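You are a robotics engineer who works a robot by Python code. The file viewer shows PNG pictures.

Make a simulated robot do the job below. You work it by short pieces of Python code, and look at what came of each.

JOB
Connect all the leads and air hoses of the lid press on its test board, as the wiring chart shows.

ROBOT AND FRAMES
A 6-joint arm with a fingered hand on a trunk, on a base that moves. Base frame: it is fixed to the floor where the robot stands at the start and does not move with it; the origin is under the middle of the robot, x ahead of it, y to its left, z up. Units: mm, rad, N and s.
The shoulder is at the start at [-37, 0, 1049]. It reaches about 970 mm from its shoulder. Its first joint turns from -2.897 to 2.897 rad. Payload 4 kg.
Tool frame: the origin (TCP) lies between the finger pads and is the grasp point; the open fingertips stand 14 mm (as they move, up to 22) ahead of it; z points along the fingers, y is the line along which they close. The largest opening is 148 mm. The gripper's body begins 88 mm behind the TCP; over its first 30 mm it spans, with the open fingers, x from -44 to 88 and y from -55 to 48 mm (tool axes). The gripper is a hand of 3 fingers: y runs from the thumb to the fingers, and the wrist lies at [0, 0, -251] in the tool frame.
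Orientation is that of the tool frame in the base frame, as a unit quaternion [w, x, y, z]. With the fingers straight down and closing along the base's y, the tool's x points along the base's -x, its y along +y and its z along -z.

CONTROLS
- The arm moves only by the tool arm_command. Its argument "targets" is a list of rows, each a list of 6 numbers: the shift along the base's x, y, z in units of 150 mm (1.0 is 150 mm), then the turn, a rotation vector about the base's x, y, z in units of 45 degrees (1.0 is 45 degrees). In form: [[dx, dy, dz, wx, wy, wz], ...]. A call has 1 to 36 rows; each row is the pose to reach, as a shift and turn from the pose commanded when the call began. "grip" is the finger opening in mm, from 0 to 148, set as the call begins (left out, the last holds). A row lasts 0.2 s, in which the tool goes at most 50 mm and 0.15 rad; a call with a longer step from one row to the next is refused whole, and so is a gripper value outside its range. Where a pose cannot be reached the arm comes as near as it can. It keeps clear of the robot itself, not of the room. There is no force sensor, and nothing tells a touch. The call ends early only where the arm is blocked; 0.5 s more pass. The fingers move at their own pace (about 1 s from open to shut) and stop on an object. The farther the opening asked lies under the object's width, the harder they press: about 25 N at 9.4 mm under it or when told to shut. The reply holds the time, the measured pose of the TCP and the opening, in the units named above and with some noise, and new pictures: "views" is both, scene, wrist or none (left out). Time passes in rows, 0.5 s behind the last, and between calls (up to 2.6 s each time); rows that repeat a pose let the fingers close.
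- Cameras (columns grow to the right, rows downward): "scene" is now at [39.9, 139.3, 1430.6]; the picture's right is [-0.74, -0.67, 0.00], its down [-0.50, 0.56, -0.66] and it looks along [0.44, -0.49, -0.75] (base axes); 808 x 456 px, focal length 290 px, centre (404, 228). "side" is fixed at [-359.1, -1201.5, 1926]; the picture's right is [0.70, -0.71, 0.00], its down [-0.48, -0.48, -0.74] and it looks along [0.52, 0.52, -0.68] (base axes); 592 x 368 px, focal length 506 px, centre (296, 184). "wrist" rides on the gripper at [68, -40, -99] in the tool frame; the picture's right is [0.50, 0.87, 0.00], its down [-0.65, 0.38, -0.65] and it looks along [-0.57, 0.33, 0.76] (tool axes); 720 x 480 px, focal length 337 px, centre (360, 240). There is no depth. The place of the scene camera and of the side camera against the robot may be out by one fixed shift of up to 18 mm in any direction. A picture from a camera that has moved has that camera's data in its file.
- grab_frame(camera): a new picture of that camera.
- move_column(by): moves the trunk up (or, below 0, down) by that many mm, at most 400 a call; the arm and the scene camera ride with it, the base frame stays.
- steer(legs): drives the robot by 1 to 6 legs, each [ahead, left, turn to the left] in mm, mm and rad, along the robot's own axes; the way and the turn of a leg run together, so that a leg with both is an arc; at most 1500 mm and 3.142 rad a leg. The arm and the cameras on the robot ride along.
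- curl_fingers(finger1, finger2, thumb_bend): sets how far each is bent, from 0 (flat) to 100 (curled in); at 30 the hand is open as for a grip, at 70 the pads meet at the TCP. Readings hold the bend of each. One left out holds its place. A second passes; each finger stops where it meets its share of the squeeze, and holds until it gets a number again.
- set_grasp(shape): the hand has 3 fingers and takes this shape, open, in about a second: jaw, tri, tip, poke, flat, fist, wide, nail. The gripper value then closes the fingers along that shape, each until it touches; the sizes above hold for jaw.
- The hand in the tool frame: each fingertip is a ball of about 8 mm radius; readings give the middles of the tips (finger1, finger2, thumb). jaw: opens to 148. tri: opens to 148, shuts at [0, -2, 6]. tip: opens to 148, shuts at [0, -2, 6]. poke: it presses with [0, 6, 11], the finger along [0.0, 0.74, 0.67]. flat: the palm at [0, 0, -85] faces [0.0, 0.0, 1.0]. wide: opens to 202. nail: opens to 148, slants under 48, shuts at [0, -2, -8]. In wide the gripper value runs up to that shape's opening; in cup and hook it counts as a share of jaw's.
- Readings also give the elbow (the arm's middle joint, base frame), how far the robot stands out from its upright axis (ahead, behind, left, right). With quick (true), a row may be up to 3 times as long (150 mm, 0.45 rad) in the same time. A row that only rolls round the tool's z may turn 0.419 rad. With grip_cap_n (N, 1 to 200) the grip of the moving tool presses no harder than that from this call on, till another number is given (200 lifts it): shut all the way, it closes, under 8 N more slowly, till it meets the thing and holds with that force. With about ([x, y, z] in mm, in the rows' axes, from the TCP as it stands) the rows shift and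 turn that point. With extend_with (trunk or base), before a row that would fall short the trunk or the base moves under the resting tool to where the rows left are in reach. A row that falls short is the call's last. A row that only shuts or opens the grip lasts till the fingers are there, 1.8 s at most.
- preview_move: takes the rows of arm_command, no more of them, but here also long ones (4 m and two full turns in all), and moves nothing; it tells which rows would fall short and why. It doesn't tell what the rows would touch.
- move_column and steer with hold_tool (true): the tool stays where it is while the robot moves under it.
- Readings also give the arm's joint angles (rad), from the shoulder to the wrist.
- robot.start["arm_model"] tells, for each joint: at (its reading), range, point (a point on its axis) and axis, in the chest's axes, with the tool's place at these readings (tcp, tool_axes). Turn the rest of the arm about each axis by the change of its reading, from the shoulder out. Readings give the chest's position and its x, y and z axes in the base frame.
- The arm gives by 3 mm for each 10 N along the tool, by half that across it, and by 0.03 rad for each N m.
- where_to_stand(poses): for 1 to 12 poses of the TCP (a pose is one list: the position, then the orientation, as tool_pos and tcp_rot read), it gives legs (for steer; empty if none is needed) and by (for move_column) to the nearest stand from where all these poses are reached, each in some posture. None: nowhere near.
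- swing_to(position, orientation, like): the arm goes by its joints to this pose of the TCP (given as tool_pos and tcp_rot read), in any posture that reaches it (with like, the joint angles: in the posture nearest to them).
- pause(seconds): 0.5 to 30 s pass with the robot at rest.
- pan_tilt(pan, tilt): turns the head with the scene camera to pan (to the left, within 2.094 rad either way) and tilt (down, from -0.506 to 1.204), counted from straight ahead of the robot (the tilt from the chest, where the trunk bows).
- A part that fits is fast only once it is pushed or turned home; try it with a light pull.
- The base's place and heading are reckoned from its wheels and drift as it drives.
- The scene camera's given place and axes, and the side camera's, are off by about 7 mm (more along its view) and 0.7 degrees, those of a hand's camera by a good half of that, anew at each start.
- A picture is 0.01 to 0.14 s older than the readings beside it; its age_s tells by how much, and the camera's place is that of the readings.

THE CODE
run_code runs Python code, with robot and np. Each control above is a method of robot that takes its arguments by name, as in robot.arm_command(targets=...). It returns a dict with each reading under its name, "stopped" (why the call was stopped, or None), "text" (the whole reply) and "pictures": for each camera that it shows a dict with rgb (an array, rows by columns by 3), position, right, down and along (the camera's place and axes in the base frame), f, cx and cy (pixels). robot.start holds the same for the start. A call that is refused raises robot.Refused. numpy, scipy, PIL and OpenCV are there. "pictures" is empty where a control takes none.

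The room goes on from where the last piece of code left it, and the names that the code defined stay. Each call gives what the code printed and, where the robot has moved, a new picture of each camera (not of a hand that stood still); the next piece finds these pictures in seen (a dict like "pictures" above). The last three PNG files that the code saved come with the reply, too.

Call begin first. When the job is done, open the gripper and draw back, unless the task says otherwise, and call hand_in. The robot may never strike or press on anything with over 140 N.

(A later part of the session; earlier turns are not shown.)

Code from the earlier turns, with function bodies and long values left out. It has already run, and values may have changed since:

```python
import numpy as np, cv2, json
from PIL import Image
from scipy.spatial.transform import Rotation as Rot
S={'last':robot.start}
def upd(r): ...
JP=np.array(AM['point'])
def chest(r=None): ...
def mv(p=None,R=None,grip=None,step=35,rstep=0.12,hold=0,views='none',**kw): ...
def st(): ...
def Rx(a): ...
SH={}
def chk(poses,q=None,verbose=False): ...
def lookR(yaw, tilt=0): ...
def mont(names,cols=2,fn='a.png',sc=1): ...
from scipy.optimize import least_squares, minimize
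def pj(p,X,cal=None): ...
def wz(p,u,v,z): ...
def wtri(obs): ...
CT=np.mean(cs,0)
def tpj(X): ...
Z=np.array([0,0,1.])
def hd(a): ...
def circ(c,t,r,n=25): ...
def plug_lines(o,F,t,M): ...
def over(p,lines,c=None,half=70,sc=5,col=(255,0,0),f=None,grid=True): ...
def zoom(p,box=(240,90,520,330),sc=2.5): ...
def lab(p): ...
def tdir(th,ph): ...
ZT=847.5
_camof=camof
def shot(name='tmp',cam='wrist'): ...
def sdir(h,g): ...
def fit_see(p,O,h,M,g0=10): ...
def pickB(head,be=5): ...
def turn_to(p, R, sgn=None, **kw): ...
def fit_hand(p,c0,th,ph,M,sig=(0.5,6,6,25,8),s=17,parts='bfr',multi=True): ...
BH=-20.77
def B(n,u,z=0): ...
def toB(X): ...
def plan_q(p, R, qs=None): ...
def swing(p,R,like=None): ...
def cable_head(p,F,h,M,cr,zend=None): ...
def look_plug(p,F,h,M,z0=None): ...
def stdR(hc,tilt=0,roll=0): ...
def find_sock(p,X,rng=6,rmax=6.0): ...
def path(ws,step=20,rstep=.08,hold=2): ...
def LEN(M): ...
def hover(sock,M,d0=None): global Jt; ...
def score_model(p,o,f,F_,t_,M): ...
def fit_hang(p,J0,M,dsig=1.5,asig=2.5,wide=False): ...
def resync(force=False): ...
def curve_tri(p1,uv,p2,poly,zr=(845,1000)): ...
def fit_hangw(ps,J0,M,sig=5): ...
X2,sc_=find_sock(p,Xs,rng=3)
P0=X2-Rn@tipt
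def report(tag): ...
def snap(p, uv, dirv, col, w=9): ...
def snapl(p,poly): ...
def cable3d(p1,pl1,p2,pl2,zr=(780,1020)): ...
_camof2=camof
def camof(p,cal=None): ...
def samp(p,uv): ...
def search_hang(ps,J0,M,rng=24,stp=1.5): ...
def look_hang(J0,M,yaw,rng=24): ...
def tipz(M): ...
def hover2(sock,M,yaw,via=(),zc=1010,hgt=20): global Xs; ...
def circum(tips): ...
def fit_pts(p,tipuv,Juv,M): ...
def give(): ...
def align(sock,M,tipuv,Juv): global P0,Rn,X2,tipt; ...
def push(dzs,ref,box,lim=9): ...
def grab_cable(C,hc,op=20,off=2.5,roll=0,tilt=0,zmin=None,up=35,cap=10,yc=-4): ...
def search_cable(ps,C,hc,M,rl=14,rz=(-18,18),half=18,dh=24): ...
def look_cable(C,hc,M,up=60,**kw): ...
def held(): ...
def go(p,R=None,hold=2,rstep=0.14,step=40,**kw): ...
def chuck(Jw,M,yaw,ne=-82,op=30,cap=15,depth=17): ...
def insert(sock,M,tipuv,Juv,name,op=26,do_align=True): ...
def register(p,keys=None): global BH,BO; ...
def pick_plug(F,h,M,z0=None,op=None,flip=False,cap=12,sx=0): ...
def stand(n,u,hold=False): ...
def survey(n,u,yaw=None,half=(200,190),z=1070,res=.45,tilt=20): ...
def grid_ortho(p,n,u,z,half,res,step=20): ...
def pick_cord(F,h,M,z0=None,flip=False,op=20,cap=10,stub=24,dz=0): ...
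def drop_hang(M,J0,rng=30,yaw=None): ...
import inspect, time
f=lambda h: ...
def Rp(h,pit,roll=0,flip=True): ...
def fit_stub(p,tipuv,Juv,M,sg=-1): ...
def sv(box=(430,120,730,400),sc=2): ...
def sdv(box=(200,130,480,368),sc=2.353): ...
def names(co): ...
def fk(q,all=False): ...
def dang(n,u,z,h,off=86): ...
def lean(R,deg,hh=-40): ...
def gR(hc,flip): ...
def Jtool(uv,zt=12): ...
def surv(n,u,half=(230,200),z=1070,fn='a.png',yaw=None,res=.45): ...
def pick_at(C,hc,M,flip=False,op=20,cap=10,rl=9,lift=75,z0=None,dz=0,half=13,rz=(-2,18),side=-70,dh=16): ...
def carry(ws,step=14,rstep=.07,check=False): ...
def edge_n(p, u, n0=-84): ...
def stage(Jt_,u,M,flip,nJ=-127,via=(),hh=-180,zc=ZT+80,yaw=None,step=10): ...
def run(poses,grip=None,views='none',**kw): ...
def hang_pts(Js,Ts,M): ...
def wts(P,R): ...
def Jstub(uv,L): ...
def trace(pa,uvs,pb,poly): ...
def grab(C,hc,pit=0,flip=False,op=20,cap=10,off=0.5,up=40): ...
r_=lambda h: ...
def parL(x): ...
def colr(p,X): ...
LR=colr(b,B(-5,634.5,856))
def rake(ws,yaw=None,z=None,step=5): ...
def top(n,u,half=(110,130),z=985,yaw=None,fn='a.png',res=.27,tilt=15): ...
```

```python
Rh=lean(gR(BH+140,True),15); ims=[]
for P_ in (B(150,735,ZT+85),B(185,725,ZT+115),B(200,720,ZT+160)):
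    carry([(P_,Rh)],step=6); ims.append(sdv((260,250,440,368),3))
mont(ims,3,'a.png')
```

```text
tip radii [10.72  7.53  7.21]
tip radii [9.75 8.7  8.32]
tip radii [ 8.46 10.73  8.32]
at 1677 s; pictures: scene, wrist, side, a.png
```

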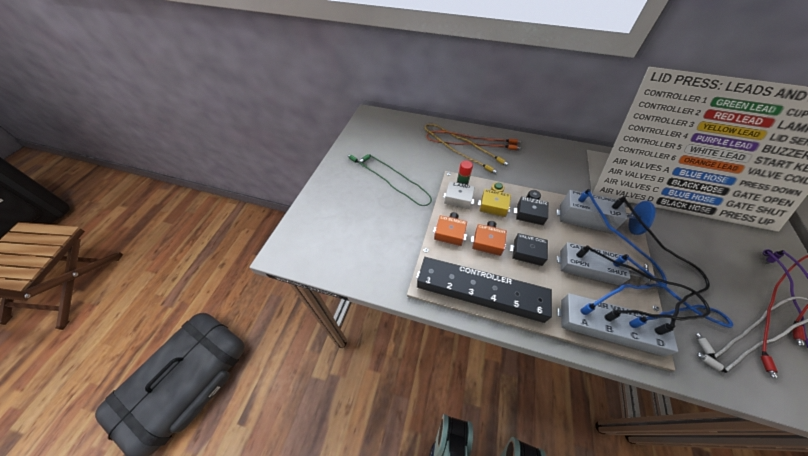

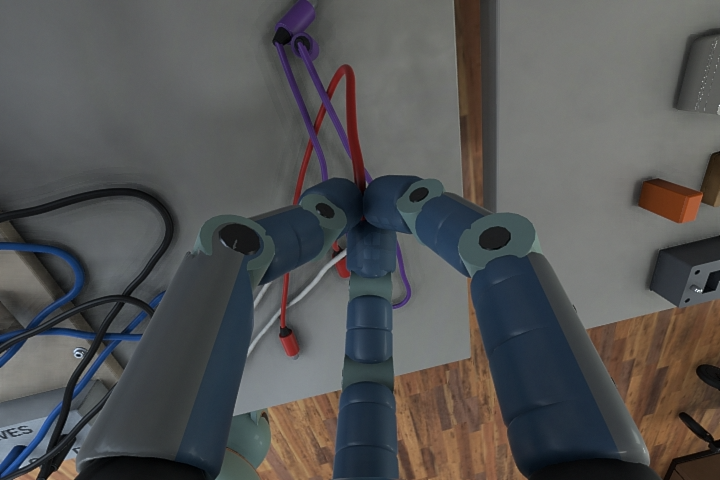

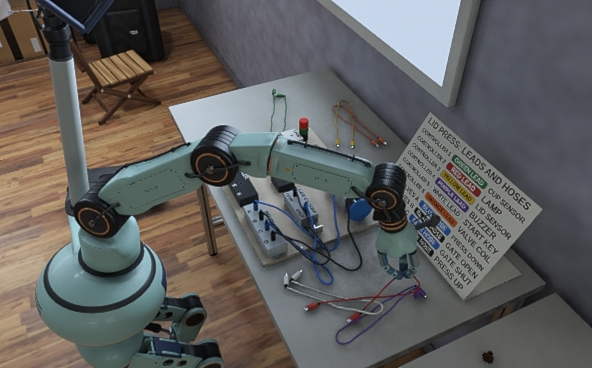

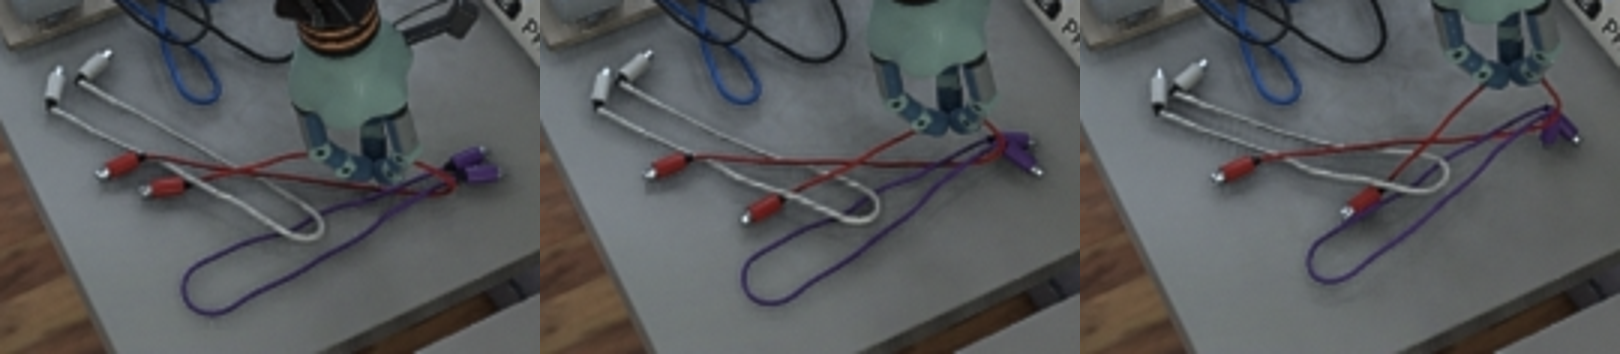

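```python
ims=[]
for P_ in (B(200,700,ZT+195),B(195,685,ZT+230),B(190,670,ZT+265)):
    carry([(P_,Rh)],step=5); mv(hold=3); ims.append(sdv((260,220,440,368),3))
mont(ims,3,'a.png')
```

```text
tip radii [10.38 10.73  8.32]
tip radii [10.38 10.73  8.32]
tip radii [10.38 10.73  8.32]
at 1689 s; pictures: scene, wrist, side, a.png
```

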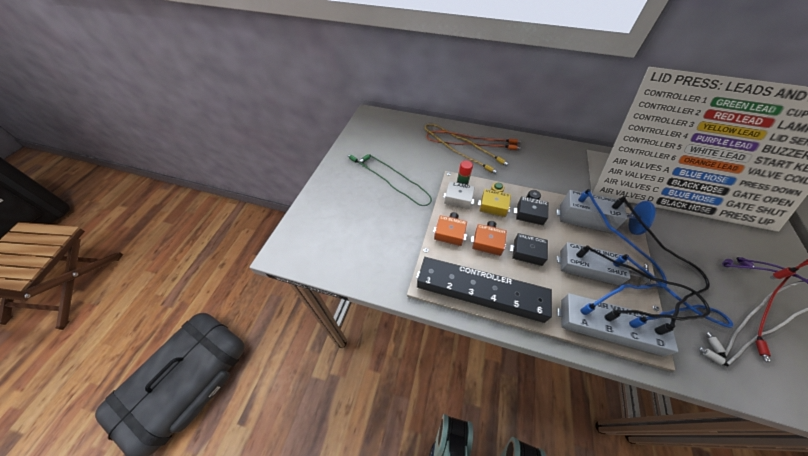

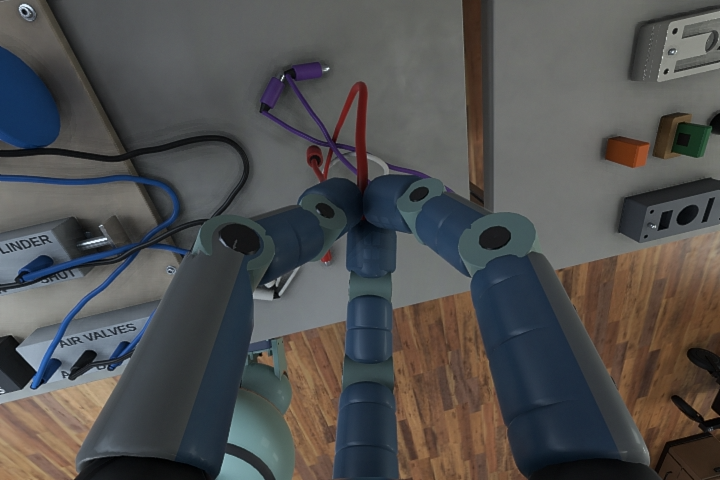

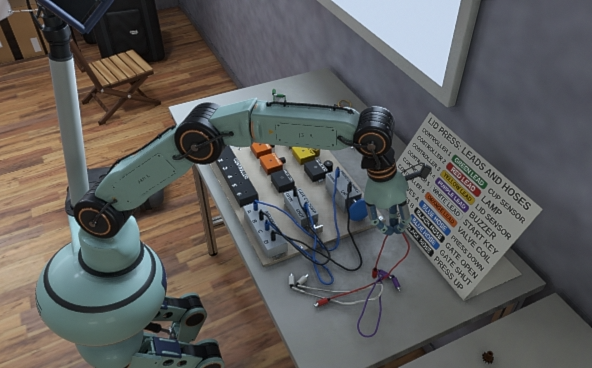

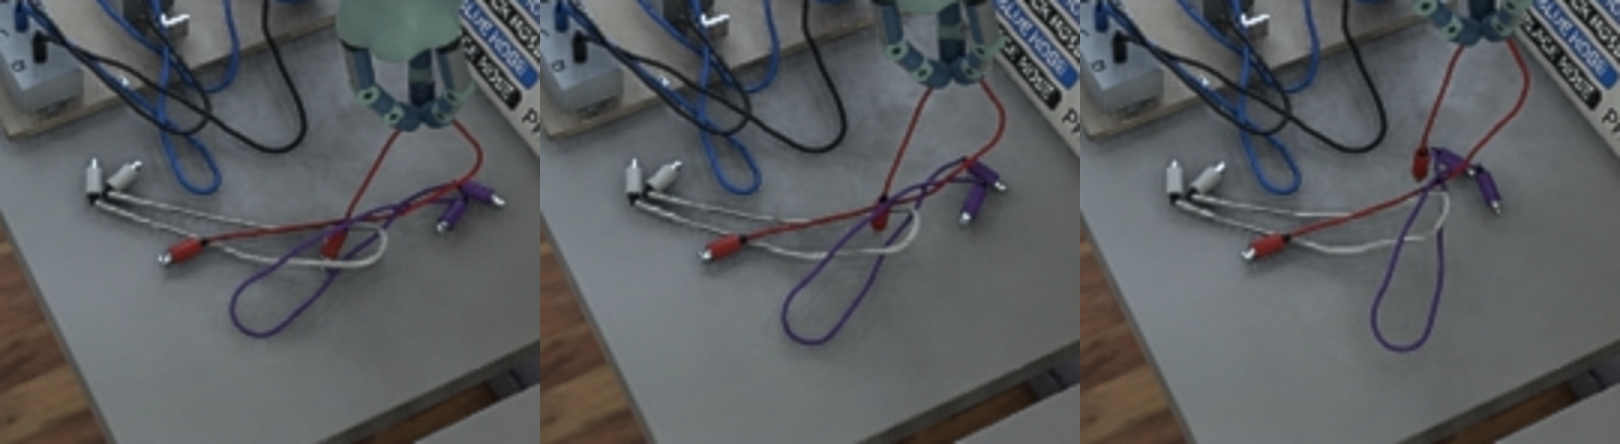

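```python
ims=[]
for P_ in (B(190,660,ZT+310),B(185,655,ZT+355),B(180,650,ZT+400)):
    carry([(P_,lean(gR(BH+140,True),22))],step=6); mv(hold=3); ims.append(sdv((260,190,440,368),3))
mont(ims,3,'a.png')
```

```text
tip radii [10.38 10.73  8.32]
tip radii [10.38 10.73  8.32]
tip radii [10.38 10.73  8.32]
at 1703 s; pictures: scene, wrist, side, a.png
```

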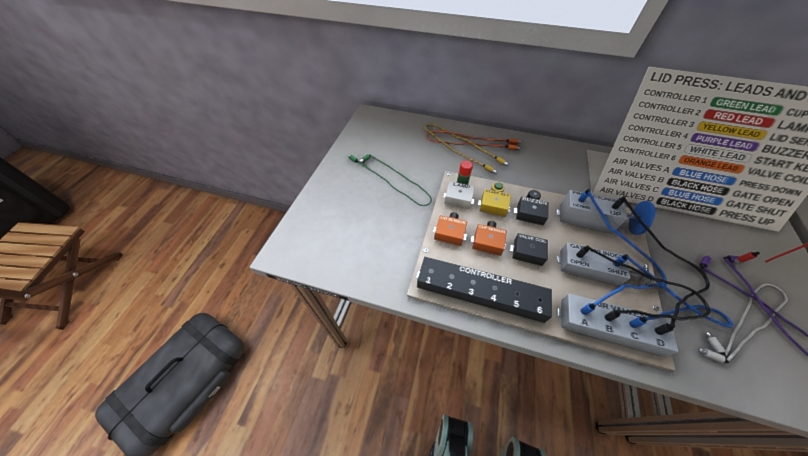

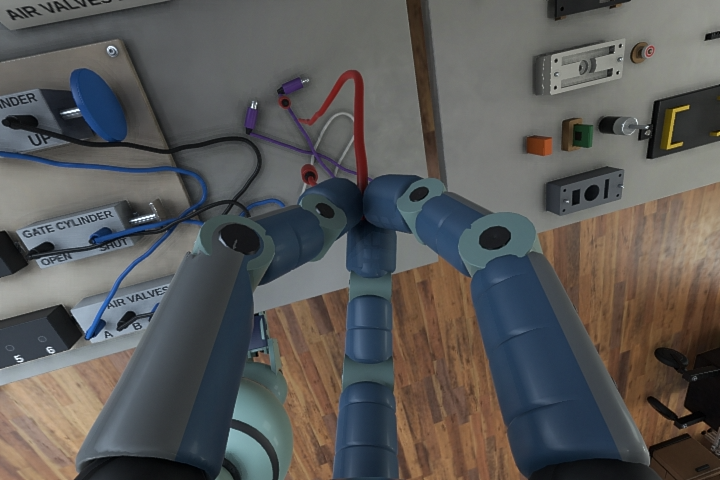

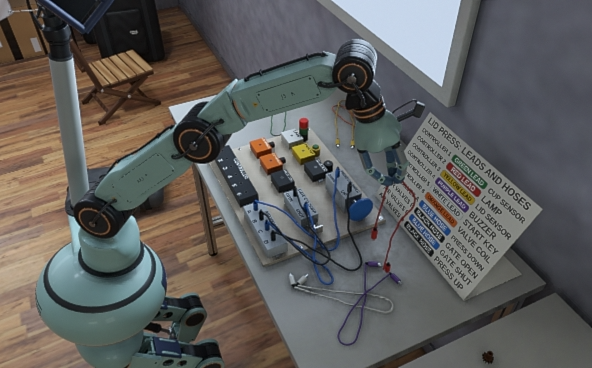

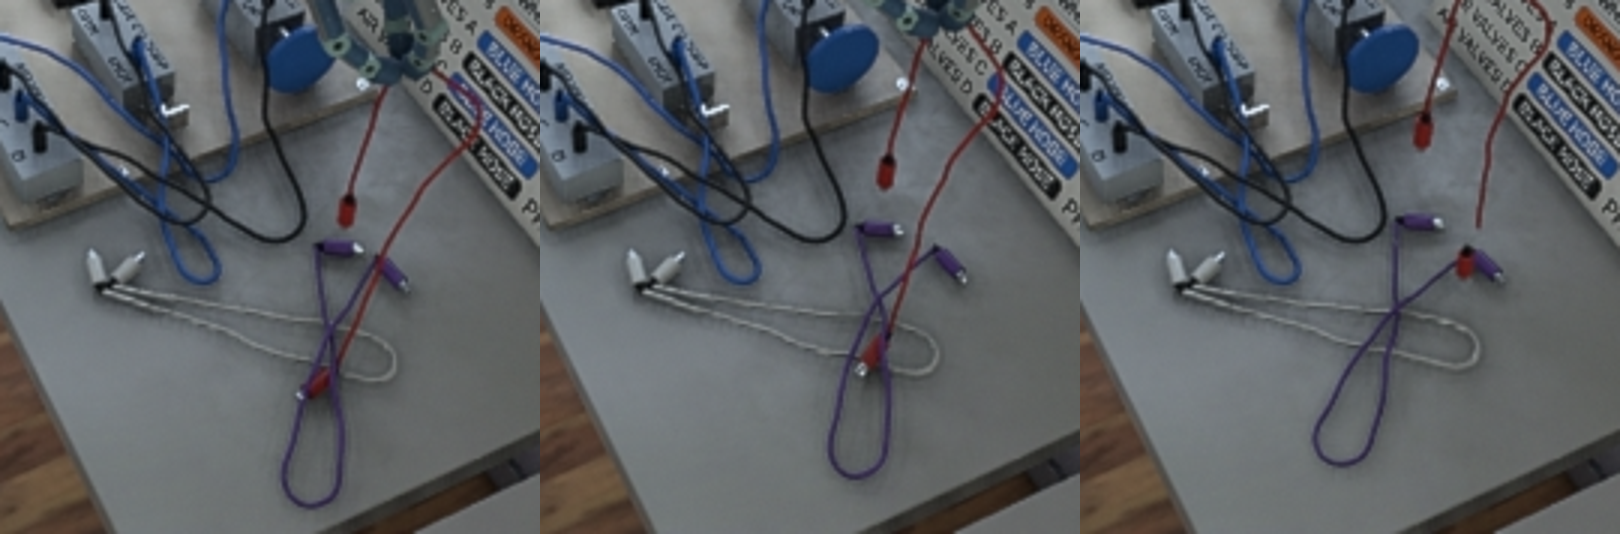

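```python
def shoulder():
    c,C=chest(); return c+C@JP[1]
def leanr(R,P,deg):
    d=P-shoulder(); h=np.degrees(np.arctan2(d[1],d[0])); return Rot.from_rotvec(hd(h+90)*np.radians(-deg)).as_matrix()@R
ws=[]
for P_,h in ((B(150,620,1290),140),(B(90,560,1370),140),(B(50,420,1380),150),(B(50,273,1380),160)):
    ws.append((P_,leanr(gR(BH+h,True),P_,24)))
print(chk(path(ws)))
carry(ws[:2],step=8); a=sdv((160,60,440,368),1.8)
carry(ws[2:],step=10); b=sdv((160,60,440,368),1.8); mont([a,b],2)
```

```text
(np.float64(0.2950268328823318), np.float64(0.10700403917082374), array([-0.01, -0.21,  0.  ,  1.15, -0.  ,  1.6 ,  1.92]))
tip radii [10.38  9.52  8.32]
tip radii [10.38 11.01  8.32]
at 1720 s; pictures: scene, wrist, side, a.png
```

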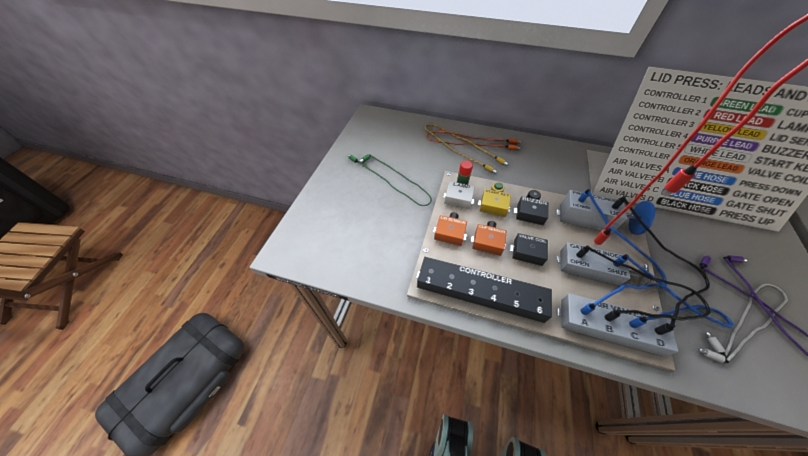

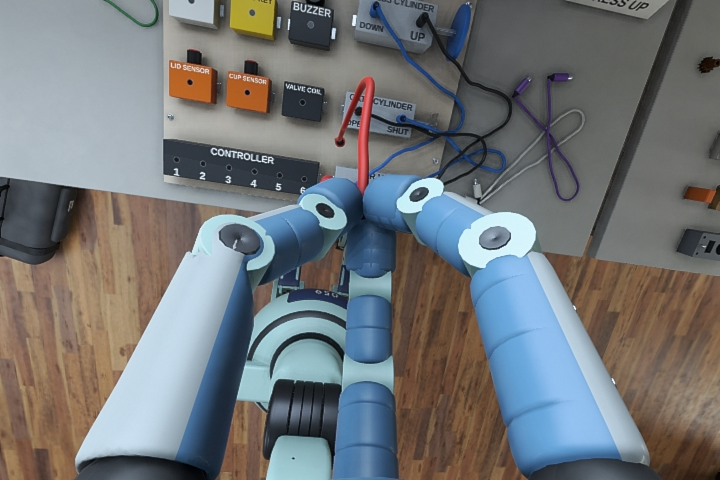

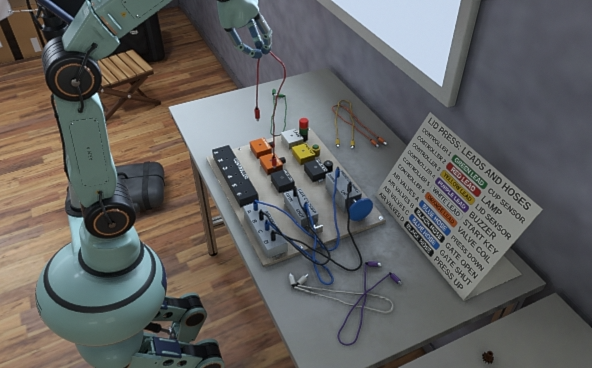

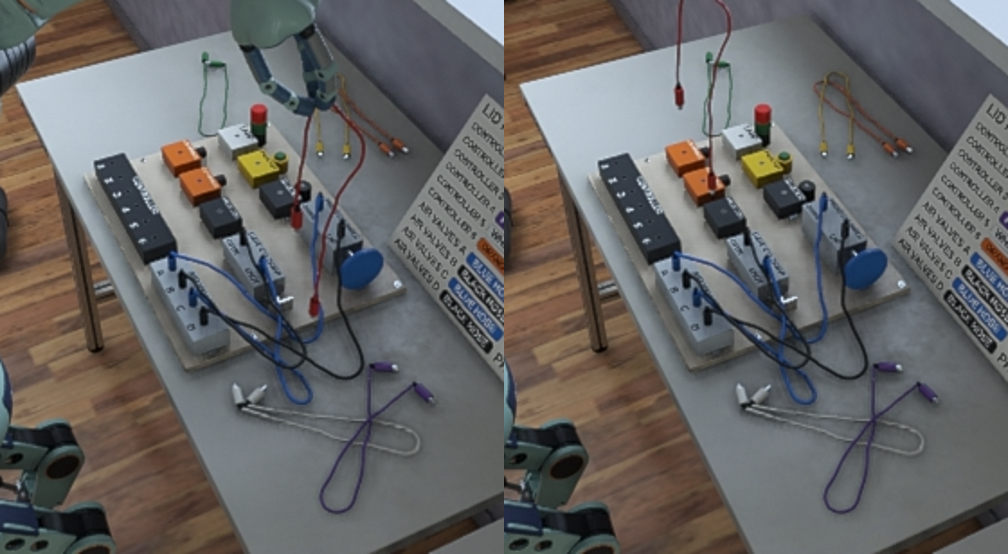

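```python
stand(-325,40); upd(robot.pan_tilt(pan=0.35,tilt=0.9))
P_=B(20,-140,1370); carry([(P_,leanr(gR(BH+165,True),P_,22))],step=10); upd(robot.pause(seconds=3))
a=shot('sc','scene'); b=shot('sd','side'); st()
```

```text
stand [-327.69   40.99    0.  ] -0.368
tip radii [10.38  9.35  8.32]
t 1735.5 pos [ 444.5   -3.2 1368.8] err [-0.16 -2.84 -1.2 ] rerr [ 0.29 -0.26  0.07] g 0.0 q [-0.62, -0.175, 0.0, 1.159, -0.157, 1.621, 2.382]
at 1737 s; pictures: scene, wrist, side
```

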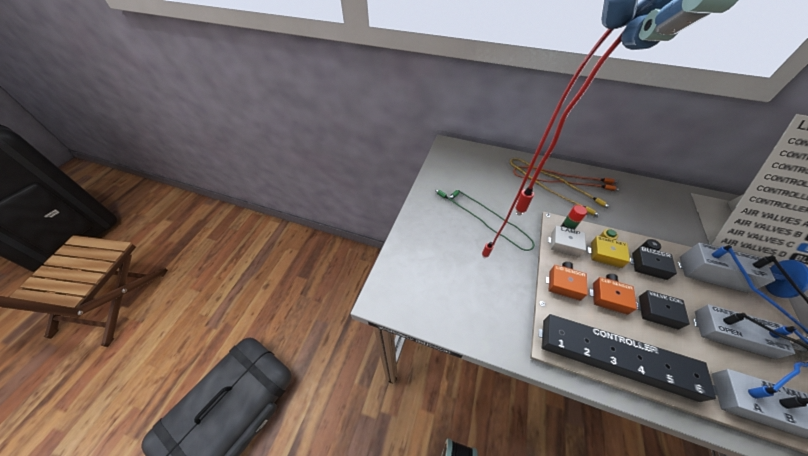

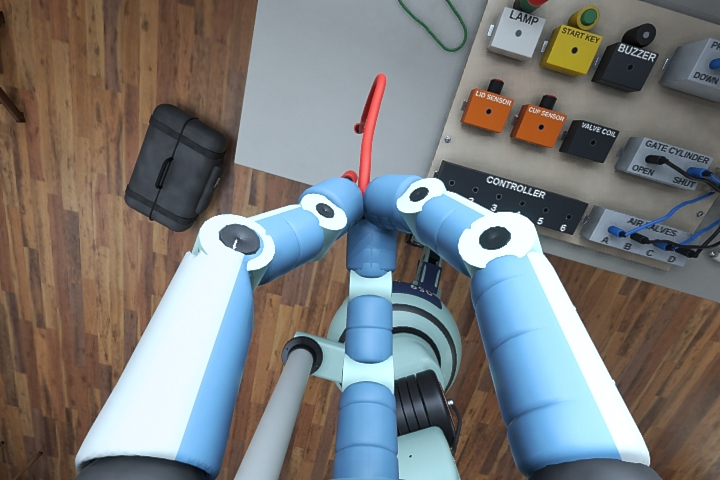

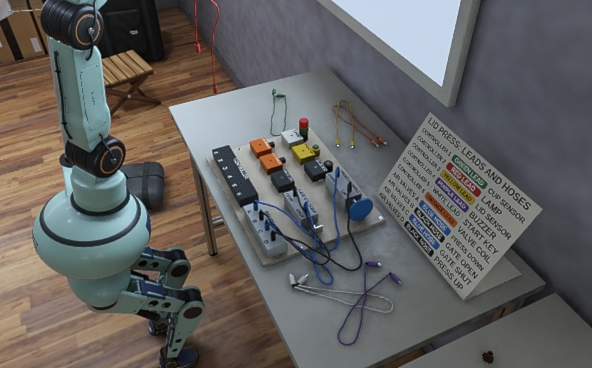

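```python
XL,e=wtri([(a,488,250),(b,215,91)]); XS,e2=wtri([(a,524,202),(b,198,47)]); print(toB(XL),e,toB(XS),e2,toB(S['p']))
offL=XL-S['p']; offS=XS-S['p']
Rv=gR(BH+175,True)
P1=B(150,-260,ZT+24)-offL; print(toB(P1))
ws=[(P1+Z*60,leanr(Rv,P1,20)),(P1,leanr(Rv,P1,20))]
carry(ws,step=8); mv(hold=4)
P2=B(40,-230,ZT+280); P3=B(-60,-190,ZT+215)
carry([(P2,leanr(Rv,P2,10)),(P3,Rv)],step=8); mv(hold=3)
a=shot('sc','scene'); b=shot('sd','side'); st()
```

```text
[  43.59 -166.09 1011.88] [[0.1, -1.3], [-0.4, 0.5]] [   4.47 -154.7  1183.07] [[0.4, -4.9], [-1.0, 1.7]] [  20. -140. 1370.]
[ 126.41 -233.91 1229.62]
tip radii [9.44 9.35 8.32]
resync [-1.66 -3.46 -2.02] [ 0.13 -0.16 -0.05]
tip radii [9.44 9.35 8.32]
t 1756.3 pos [ 388.3   77.2 1064.5] err [0.4  2.21 2.  ] rerr [ 0.05  0.22 -0.01] g 0.0 q [-0.749, -0.094, 0.0, 1.948, -0.133, 1.162, 2.447]
at 1757 s; pictures: scene, wrist, side
```

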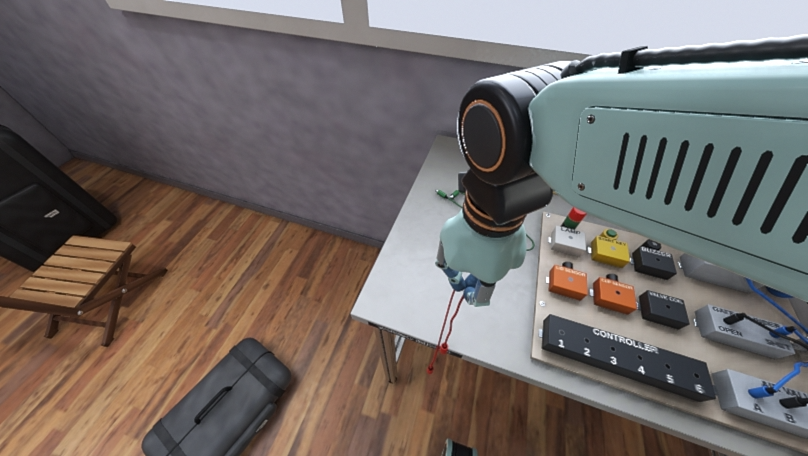

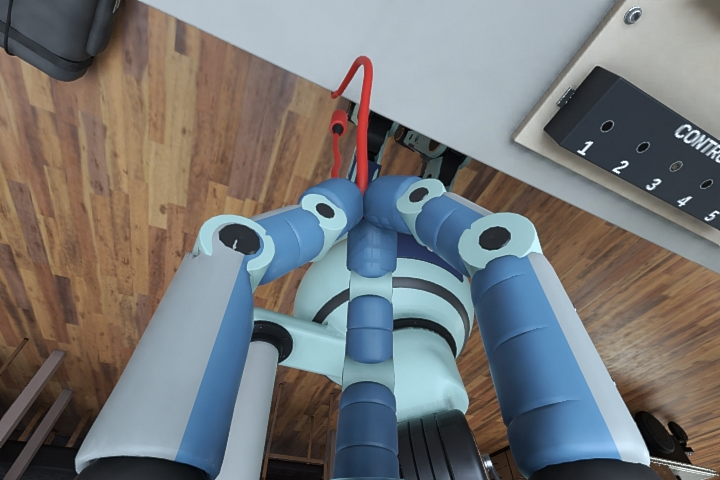

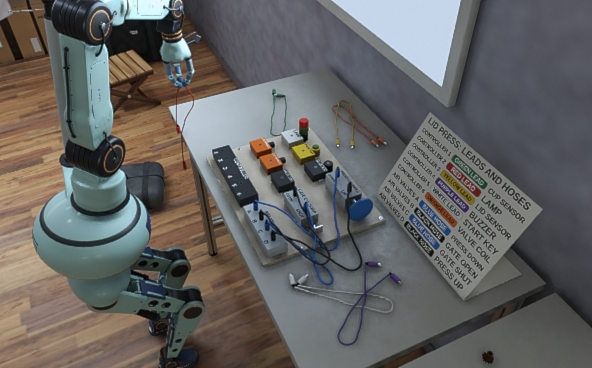

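```python
Rv=gR(BH+262,True)
carry([(B(-85,-200,ZT+290),gR(BH+190,True)),(B(-80,-205,ZT+290),Rv)],step=8); mv(hold=4)
ims=[sv((340,220,560,420),2)]
for P_ in (B(-20,-210,ZT+260),B(45,-205,ZT+205),B(105,-200,ZT+140),B(150,-195,ZT+60)):
    carry([(P_,Rv)],step=7); ims.append(sv((340,220,560,420),2))
mont(ims,3); st()
```

```text
tip radii [8.58 8.16 7.71]
tip radii [8.58 8.16 7.71]
tip radii [8.58 8.16 7.71]
tip radii [8.58 8.16 7.71]
tip radii [8.58 7.45 7.7 ]
t 1782.4 pos [586.6   4.8 908.6] err [0.86 0.41 1.1 ] rerr [-0.16  0.04  0.09] g 0.0 q [-0.461, 0.497, 0.0, 1.504, -0.101, 0.981, 0.646]
at 1783 s; pictures: scene, wrist, side, a.png
```

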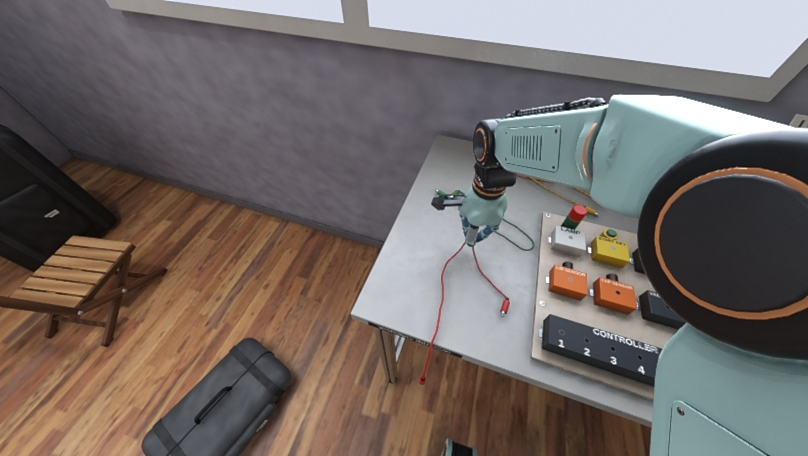

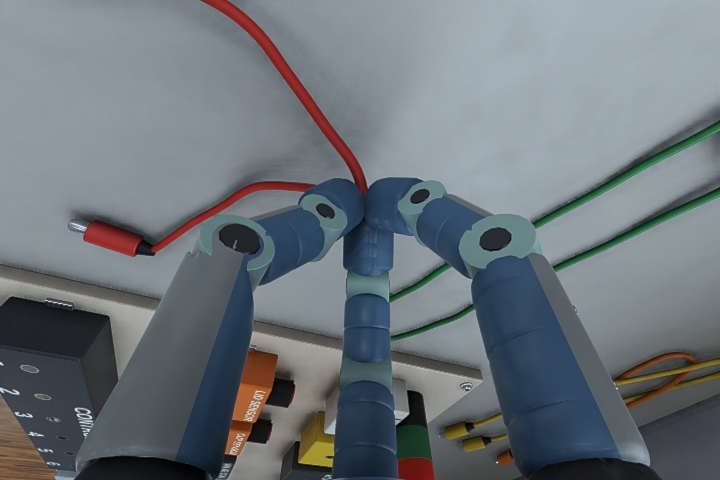

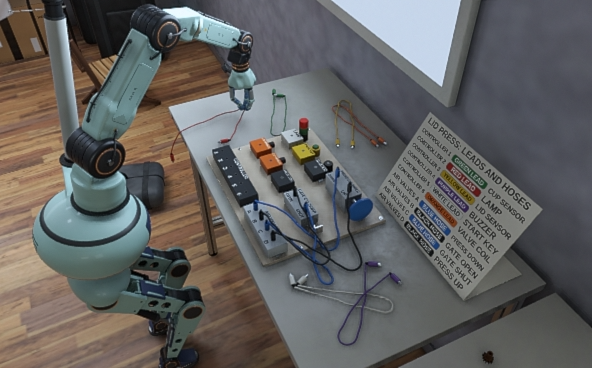

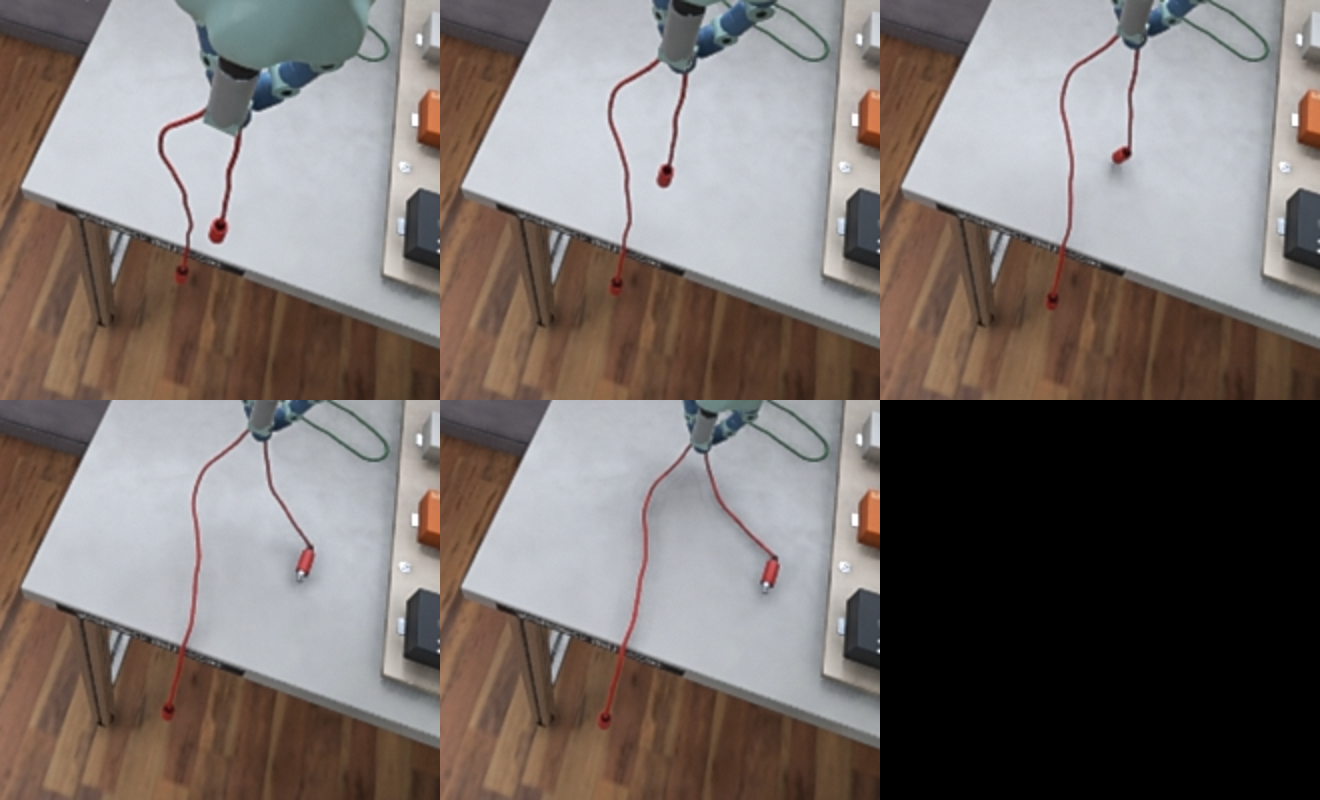

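```python
def blob(p,X,M,r=14):
    u,v=pj(p,X); L=lab(p); x0,y0=int(u)-r,int(v)-r; W=L[y0:y0+2*r+1,x0:x0+2*r+1]
    m=np.exp(-(np.linalg.norm(W[...,1:]-M['ab'],axis=2)/14)**2).astype(np.float32); m=cv2.GaussianBlur(m,(0,0),2.0); i,j=np.unravel_index(m.argmax(),m.shape); return x0+j,y0+i
def far_plug(X,M):
    a=shot('sc','scene'); b=shot('sd','side'); X,e=wtri([(a,*blob(a,X,M)),(b,*blob(b,X,M))]); print('plug',toB(X),e); return X
X,e=wtri([(shot('sc','scene'),422,380),(shot('sd','side'),172,157)]); print(toB(X),e)
carry([(B(185,-195,ZT+24),Rv)],step=5); X=far_plug(X+Z*25,LR)
```

```text
[-139.06 -216.2   751.66] [[0.6, -2.3], [-1.2, 0.5]]
tip radii [8.58 7.45 7.7 ]
plug [-137.32 -218.11  782.16] [[0.7, -2.7], [-1.3, 0.6]]
at 1786 s; pictures: scene, wrist, side
```

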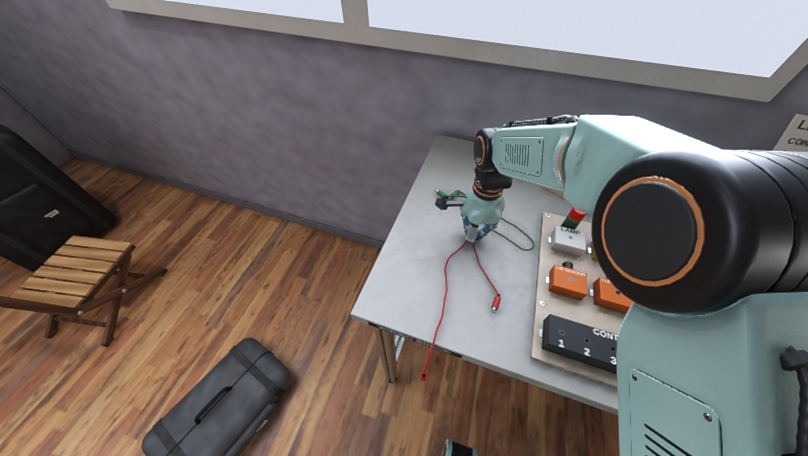

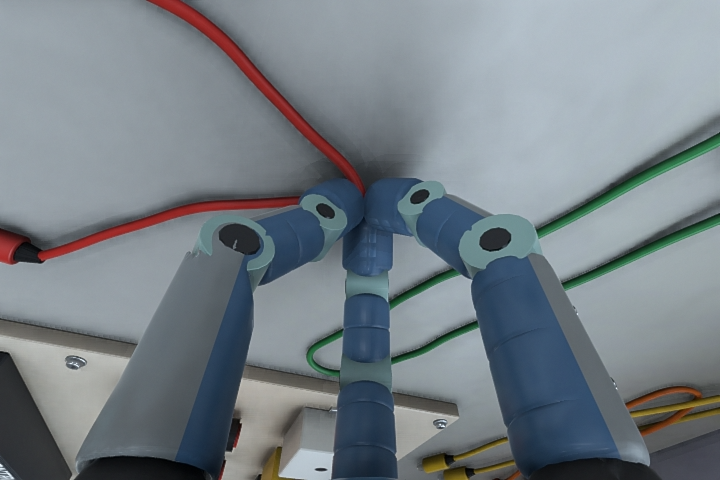

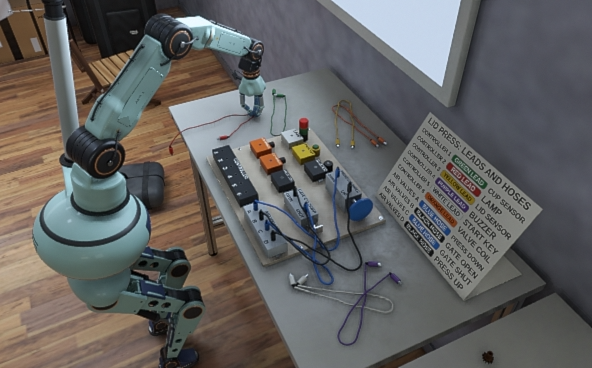

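```python
carry([(B(205,-195,ZT+21),Rv)],step=4); mv(grip=16,hold=3); mv(grip=36,hold=3); mv(S['p']+Z*90,step=12)
X=far_plug(X+Z*15,LR)
upd(robot.set_grasp(shape='wide'))
go(B(70,100,1070),lookR(BH,10),hold=4); resync(); register(shot('reg'))
upd(robot.set_grasp(shape='jaw'))
def look_hang(J0,M,yaw,rng=24):
    zt=max(J0[2]+45,ZT+33)
    P_=np.r_[(J0-hd(BH)*15)[:2],zt+5]
    if S['p'][2]>zt+70 or np.linalg.norm((S['p']-P_)[:2])>120: go(P_+Z*70,lookR(BH,-5),grip=80,hold=0)
    go(P_,lookR(BH,-5),grip=80,hold=5); resync(); a=shot('oh1')
    go(np.r_[(J0-hd(BH)*8)[:2],zt],lookR(yaw,0),hold=4); resync(); b=shot('oh2')
    J1=search_hang([a,b],J0,M,rng); Jw,ims=fit_hangw([a,b],J1,M); return Jw,ims
Jw,ims=look_hang(X+Z*21,LR,BH-60); mont(ims); print(edge_n(SH['oh2'],toB(Jw)[1])); st()
```

```text
tip radii [8.58 7.45 7.7 ]
plug [-126.97 -214.11  804.44] [[0.6, -2.7], [-1.3, 0.6]]
register 11 shift [-1.21 -3.41] turn -0.21
J [336.18 116.54 818.89] B [-124.46 -213.12  818.89] lean [-0.8   0.77] score [np.float32(13.5), np.float32(15.3)]
(np.float64(-92.5), np.float32(58.142673))
t 1804.7 pos [329.  125.1 882.1] err [2.43 0.7  1.6 ] rerr [-0.16  0.03  0.03] g 79.8 q [-0.89, 0.127, 0.0, 2.327, -0.26, 0.59, 1.098]
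at 1805 s; pictures: scene, wrist, side, a.png
```

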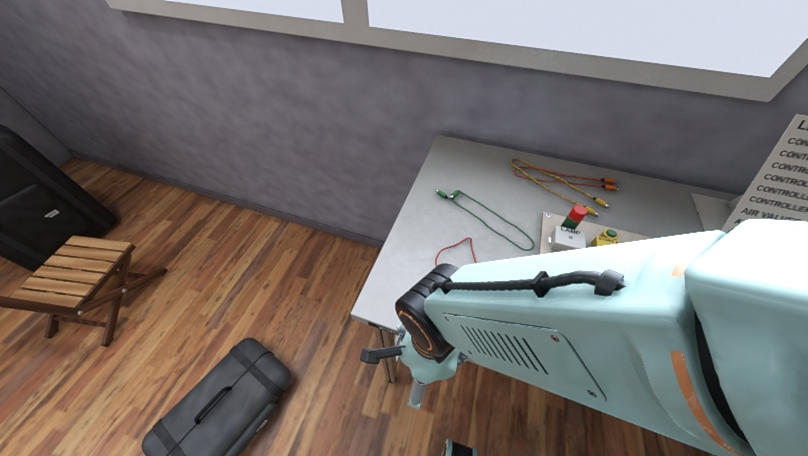

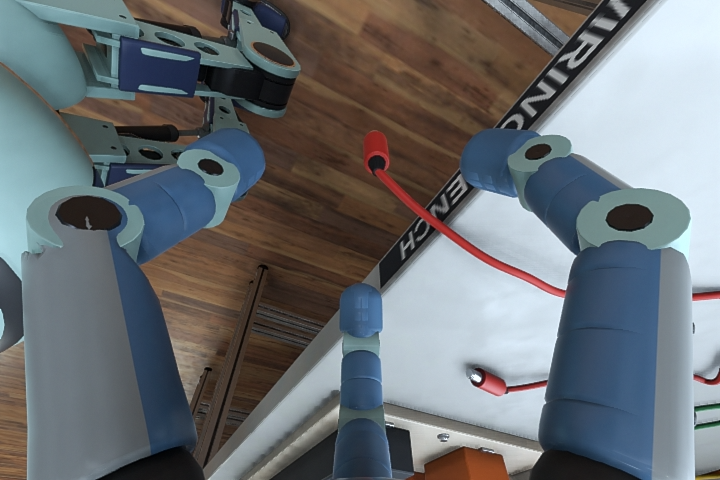

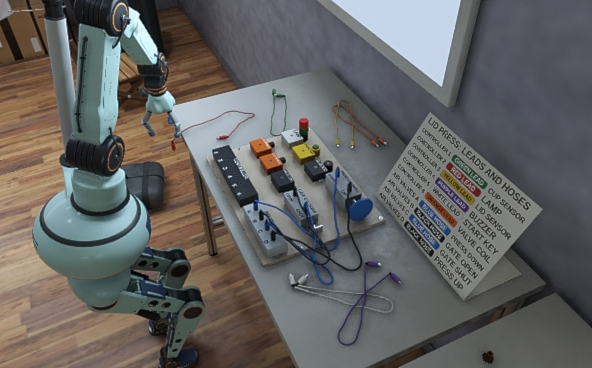

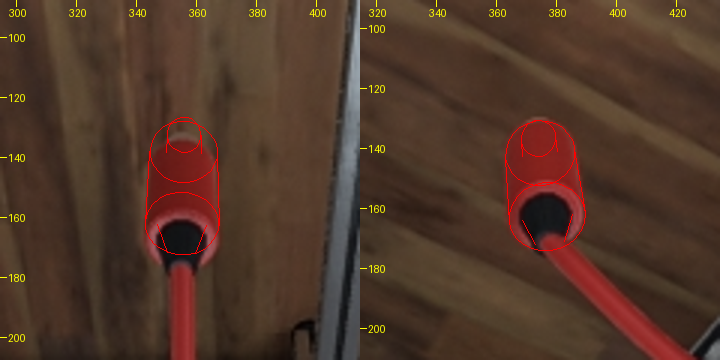

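```python
def apex(f,F_,t_,M):
    q=f(circ(F_,t_,M['br'])); c=f(F_); return np.array([c[0],q[:,1].min()])
def hang_pts2(Js,As,M):
    ps=[SH['oh1'],SH['oh2']]; L=M['bl']+M['cl']
    def res(x): return np.concatenate([np.r_[pj(p,x)-j,apex(lambda X:pj(p,X),x-Z*L,-Z,M)-t] for p,j,t in zip(ps,Js,As)])
    r=least_squares(res,wtri([(p,*j) for p,j in zip(ps,Js)])[0],diff_step=1e-4); print(toB(r.x),r.fun.round(1))
    return r.x,[over(p,plug_lines(camof(p)[0],r.x-Z*L,-Z,M),half=60,sc=3) for p in ps]
Jw,ims=hang_pts2([(355,176),(377.5,171)],[(355,133),(374,130.5)],LR); mont(ims)
print(toB(wz(SH['oh2'],380,292,ZT)),toB(wz(SH['oh2'],655,8,ZT)))
for k in ('oh1','oh2'): print(SH[k]['tp']-SH[k]['cp'])
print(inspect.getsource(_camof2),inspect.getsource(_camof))
```

```text
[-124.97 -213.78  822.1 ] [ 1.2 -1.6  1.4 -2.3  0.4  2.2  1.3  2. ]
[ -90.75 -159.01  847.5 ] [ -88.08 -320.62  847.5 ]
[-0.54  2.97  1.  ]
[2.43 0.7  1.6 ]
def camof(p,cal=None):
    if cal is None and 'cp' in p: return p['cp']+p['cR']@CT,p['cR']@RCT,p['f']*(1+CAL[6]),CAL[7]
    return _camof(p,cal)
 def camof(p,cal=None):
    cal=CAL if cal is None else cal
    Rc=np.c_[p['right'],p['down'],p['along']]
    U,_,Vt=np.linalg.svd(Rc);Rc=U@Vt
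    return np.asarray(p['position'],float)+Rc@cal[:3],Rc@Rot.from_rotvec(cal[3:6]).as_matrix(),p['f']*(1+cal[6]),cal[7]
at 1805 s; pictures: a.png
```

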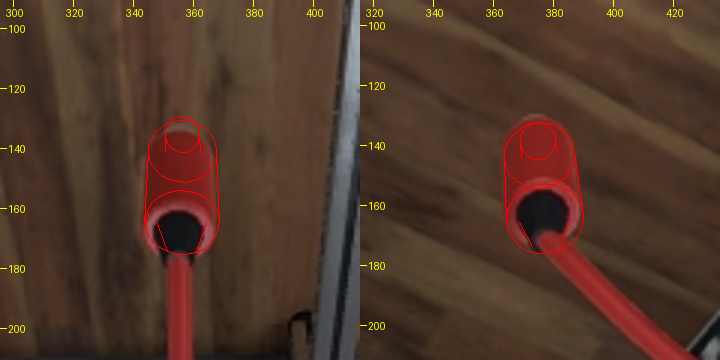

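```python
def chuck(Jw,M,yaw,ne=-82,op=30,cap=15,depth=17,tilt=None):
    n=toB(Jw)[0]; dist=ne-n; below=ZT-(Jw[2]-depth)
    need=min(37,27+max(0,below-12)*.32)+.5+(op-26)/4
    if tilt is None: tilt=float(np.clip(np.degrees(np.arctan2(need+2-dist,max(below,15))),0,14))
    print('dist %.1f need %.1f below %.0f tilt %.0f'%(dist,need,below,tilt))
    if need-dist-max(below,0)*np.tan(np.radians(tilt))>1.5: raise Exception('too near the edge')
    R=lean(lookR(yaw,0),tilt,0); ax=R[:,2]; G=Jw-Z*depth-ax*7.5
    go(np.r_[(G-ax*35)[:2],max(G[2]+35,min(S['p'][2],ZT+25))],R,grip=op,hold=3); mv(G-ax*30,step=6); mv(G,step=5,hold=2); a=zoom(shot(),(280,120,460,300),2)
    for k in range(3):
        mv(grip=2*M['br']+2,hold=3,grip_cap_n=cap); mv(grip=0,hold=5); c=circum(S['last']['fingertips']); print(S['last']['fingertips'],S['last']['grip_width'],'centre',c)
        if np.linalg.norm(c)<2.2 or k==2: break
        mv(grip=op-4,hold=4); mv(S['p']+R@np.r_[c*.8,0],hold=3)
    b=zoom(shot('ch0'),(280,120,460,300),2); G=S['p'].copy()
    if np.linalg.norm(c)>3.5 or S['last']['grip_width']<5: mont([a,b]); raise Exception('poor grip')
    mv(G+Z*15-hd(BH)*4,step=5); mv(G+Z*90-hd(BH)*6,lookR(yaw,0),step=12)
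    return [a,b]
ims=chuck(Jw,LR,BH-60,ne=-89,op=28); mont(ims,2,'b.png')
im=hover2('lamp',LR,BH+60,via=[(B(-60,-190,1030),BH-40),(B(60,-130,1060),BH+10),(B(170,-50,1050),BH+50)],zc=1020); Image.fromarray(im).save('a.png')
```

```text
dist 36.0 need 37.7 below 42 tilt 5
[[10.3, 6.1, 4.6], [-10.2, 5.8, 3.7], [-0.6, -13.0, 3.8]] 16.6 centre [ 0.15 -0.77]
t 1825.8 pos [ 595.6 -227.4  946.3] err [1.96 1.97 0.5 ] rerr [ 0.13 -0.22 -0.18] g 16.6 q [-0.044, 0.541, 0.0, 1.276, -0.003, 1.141, -2.047]
[[10.3, 6.1, 4.6], [-10.2, 5.8, 3.7], [-0.6, -13.0, 3.8]]
socket vs map [-1.5  1.7  0. ] 62
at 1826 s; pictures: scene, wrist, side, b.png, a.png
```

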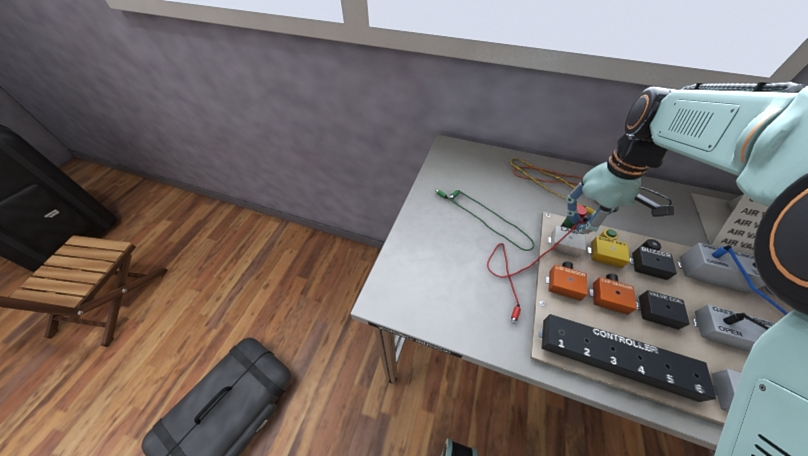

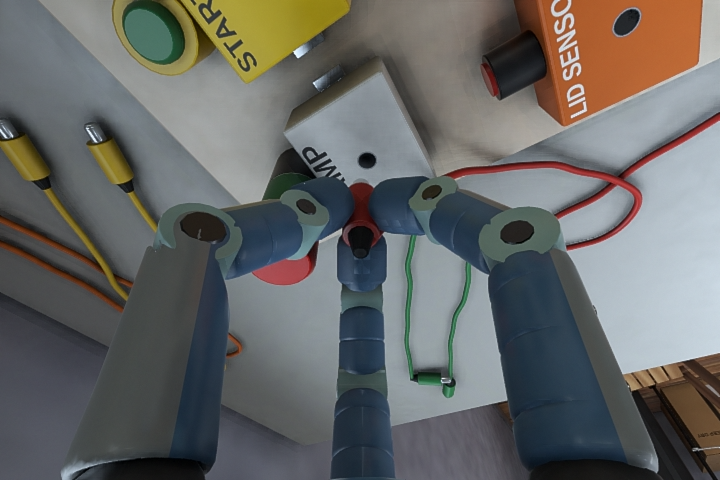

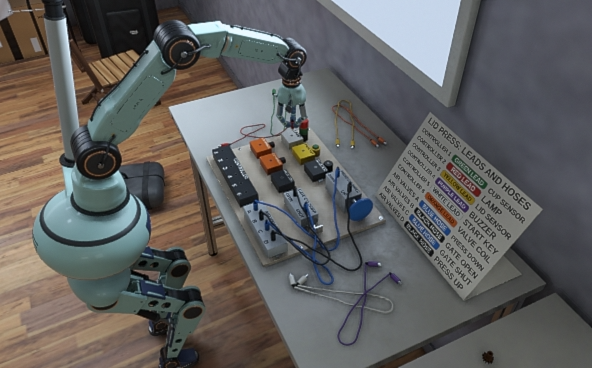

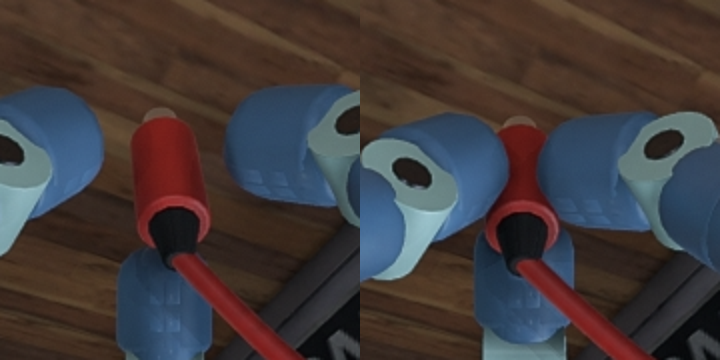

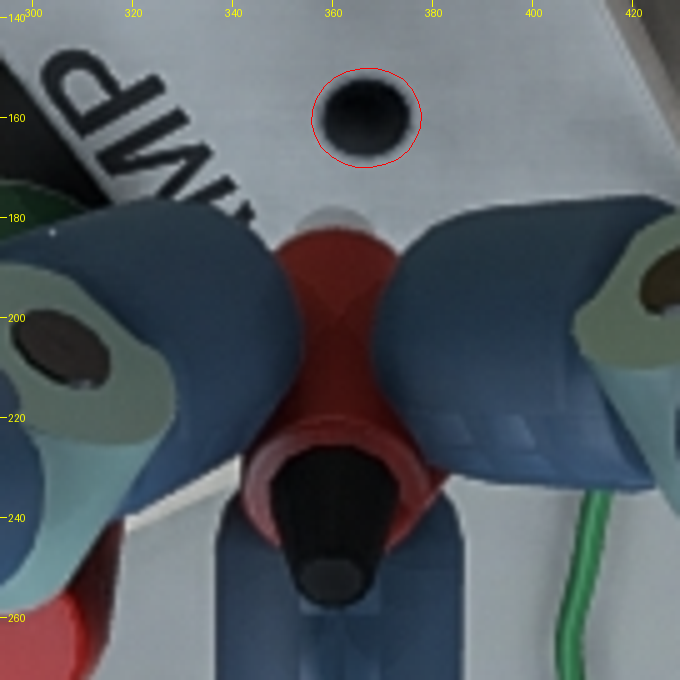

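```python
fit_pts_h=fit_pts
def fit_pts(p,tipuv,Juv,M):
    if M['pl']>12: return fit_pts_h(p,tipuv,Juv,M)
    c0=circum(p['tips'])
    def par(x):
        t_=tdir(x[3],x[4]);c=np.array([x[0],x[1],7.5]);return c+t_*x[2],t_
    def res(x):
        F_,t_=par(x)
        return np.r_[(apex(tpj,F_,t_,M)-tipuv)/.6,(tpj(F_-t_*(M['bl']+M['cl']))-Juv)/.8,(x[:2]-c0[:2])/1.0,x[3:]/10]
    f=least_squares(res,[0.1,0.1,18,0.1,0.1],diff_step=1e-3);F_,t_=par(f.x);print('chuck',f.x,'c0',c0,'tip',F_+t_*M['pl'],'cost %.1f'%f.cost)
    return F_,t_,over(p,plug_lines(CT,F_,t_,M),f=tpj,half=60,sc=3)
im=align('lamp',LR,(360.7,182),(360,252)); mv(P0+Z*2,step=2,hold=3); p=shot()
mont([im,over(p,[circ(X2,Z,4.3)],c=(362,205),half=60,sc=3)],2)
```

```text
chuck [-0.16 -1.31 15.98 -0.78  0.18] c0 [ 0.15 -0.77] tip [-0.08 -0.94 34.28] cost 0.2
again [-0.1 -0.7  0. ] 45
at 1829 s; pictures: scene, wrist, side, a.png
```

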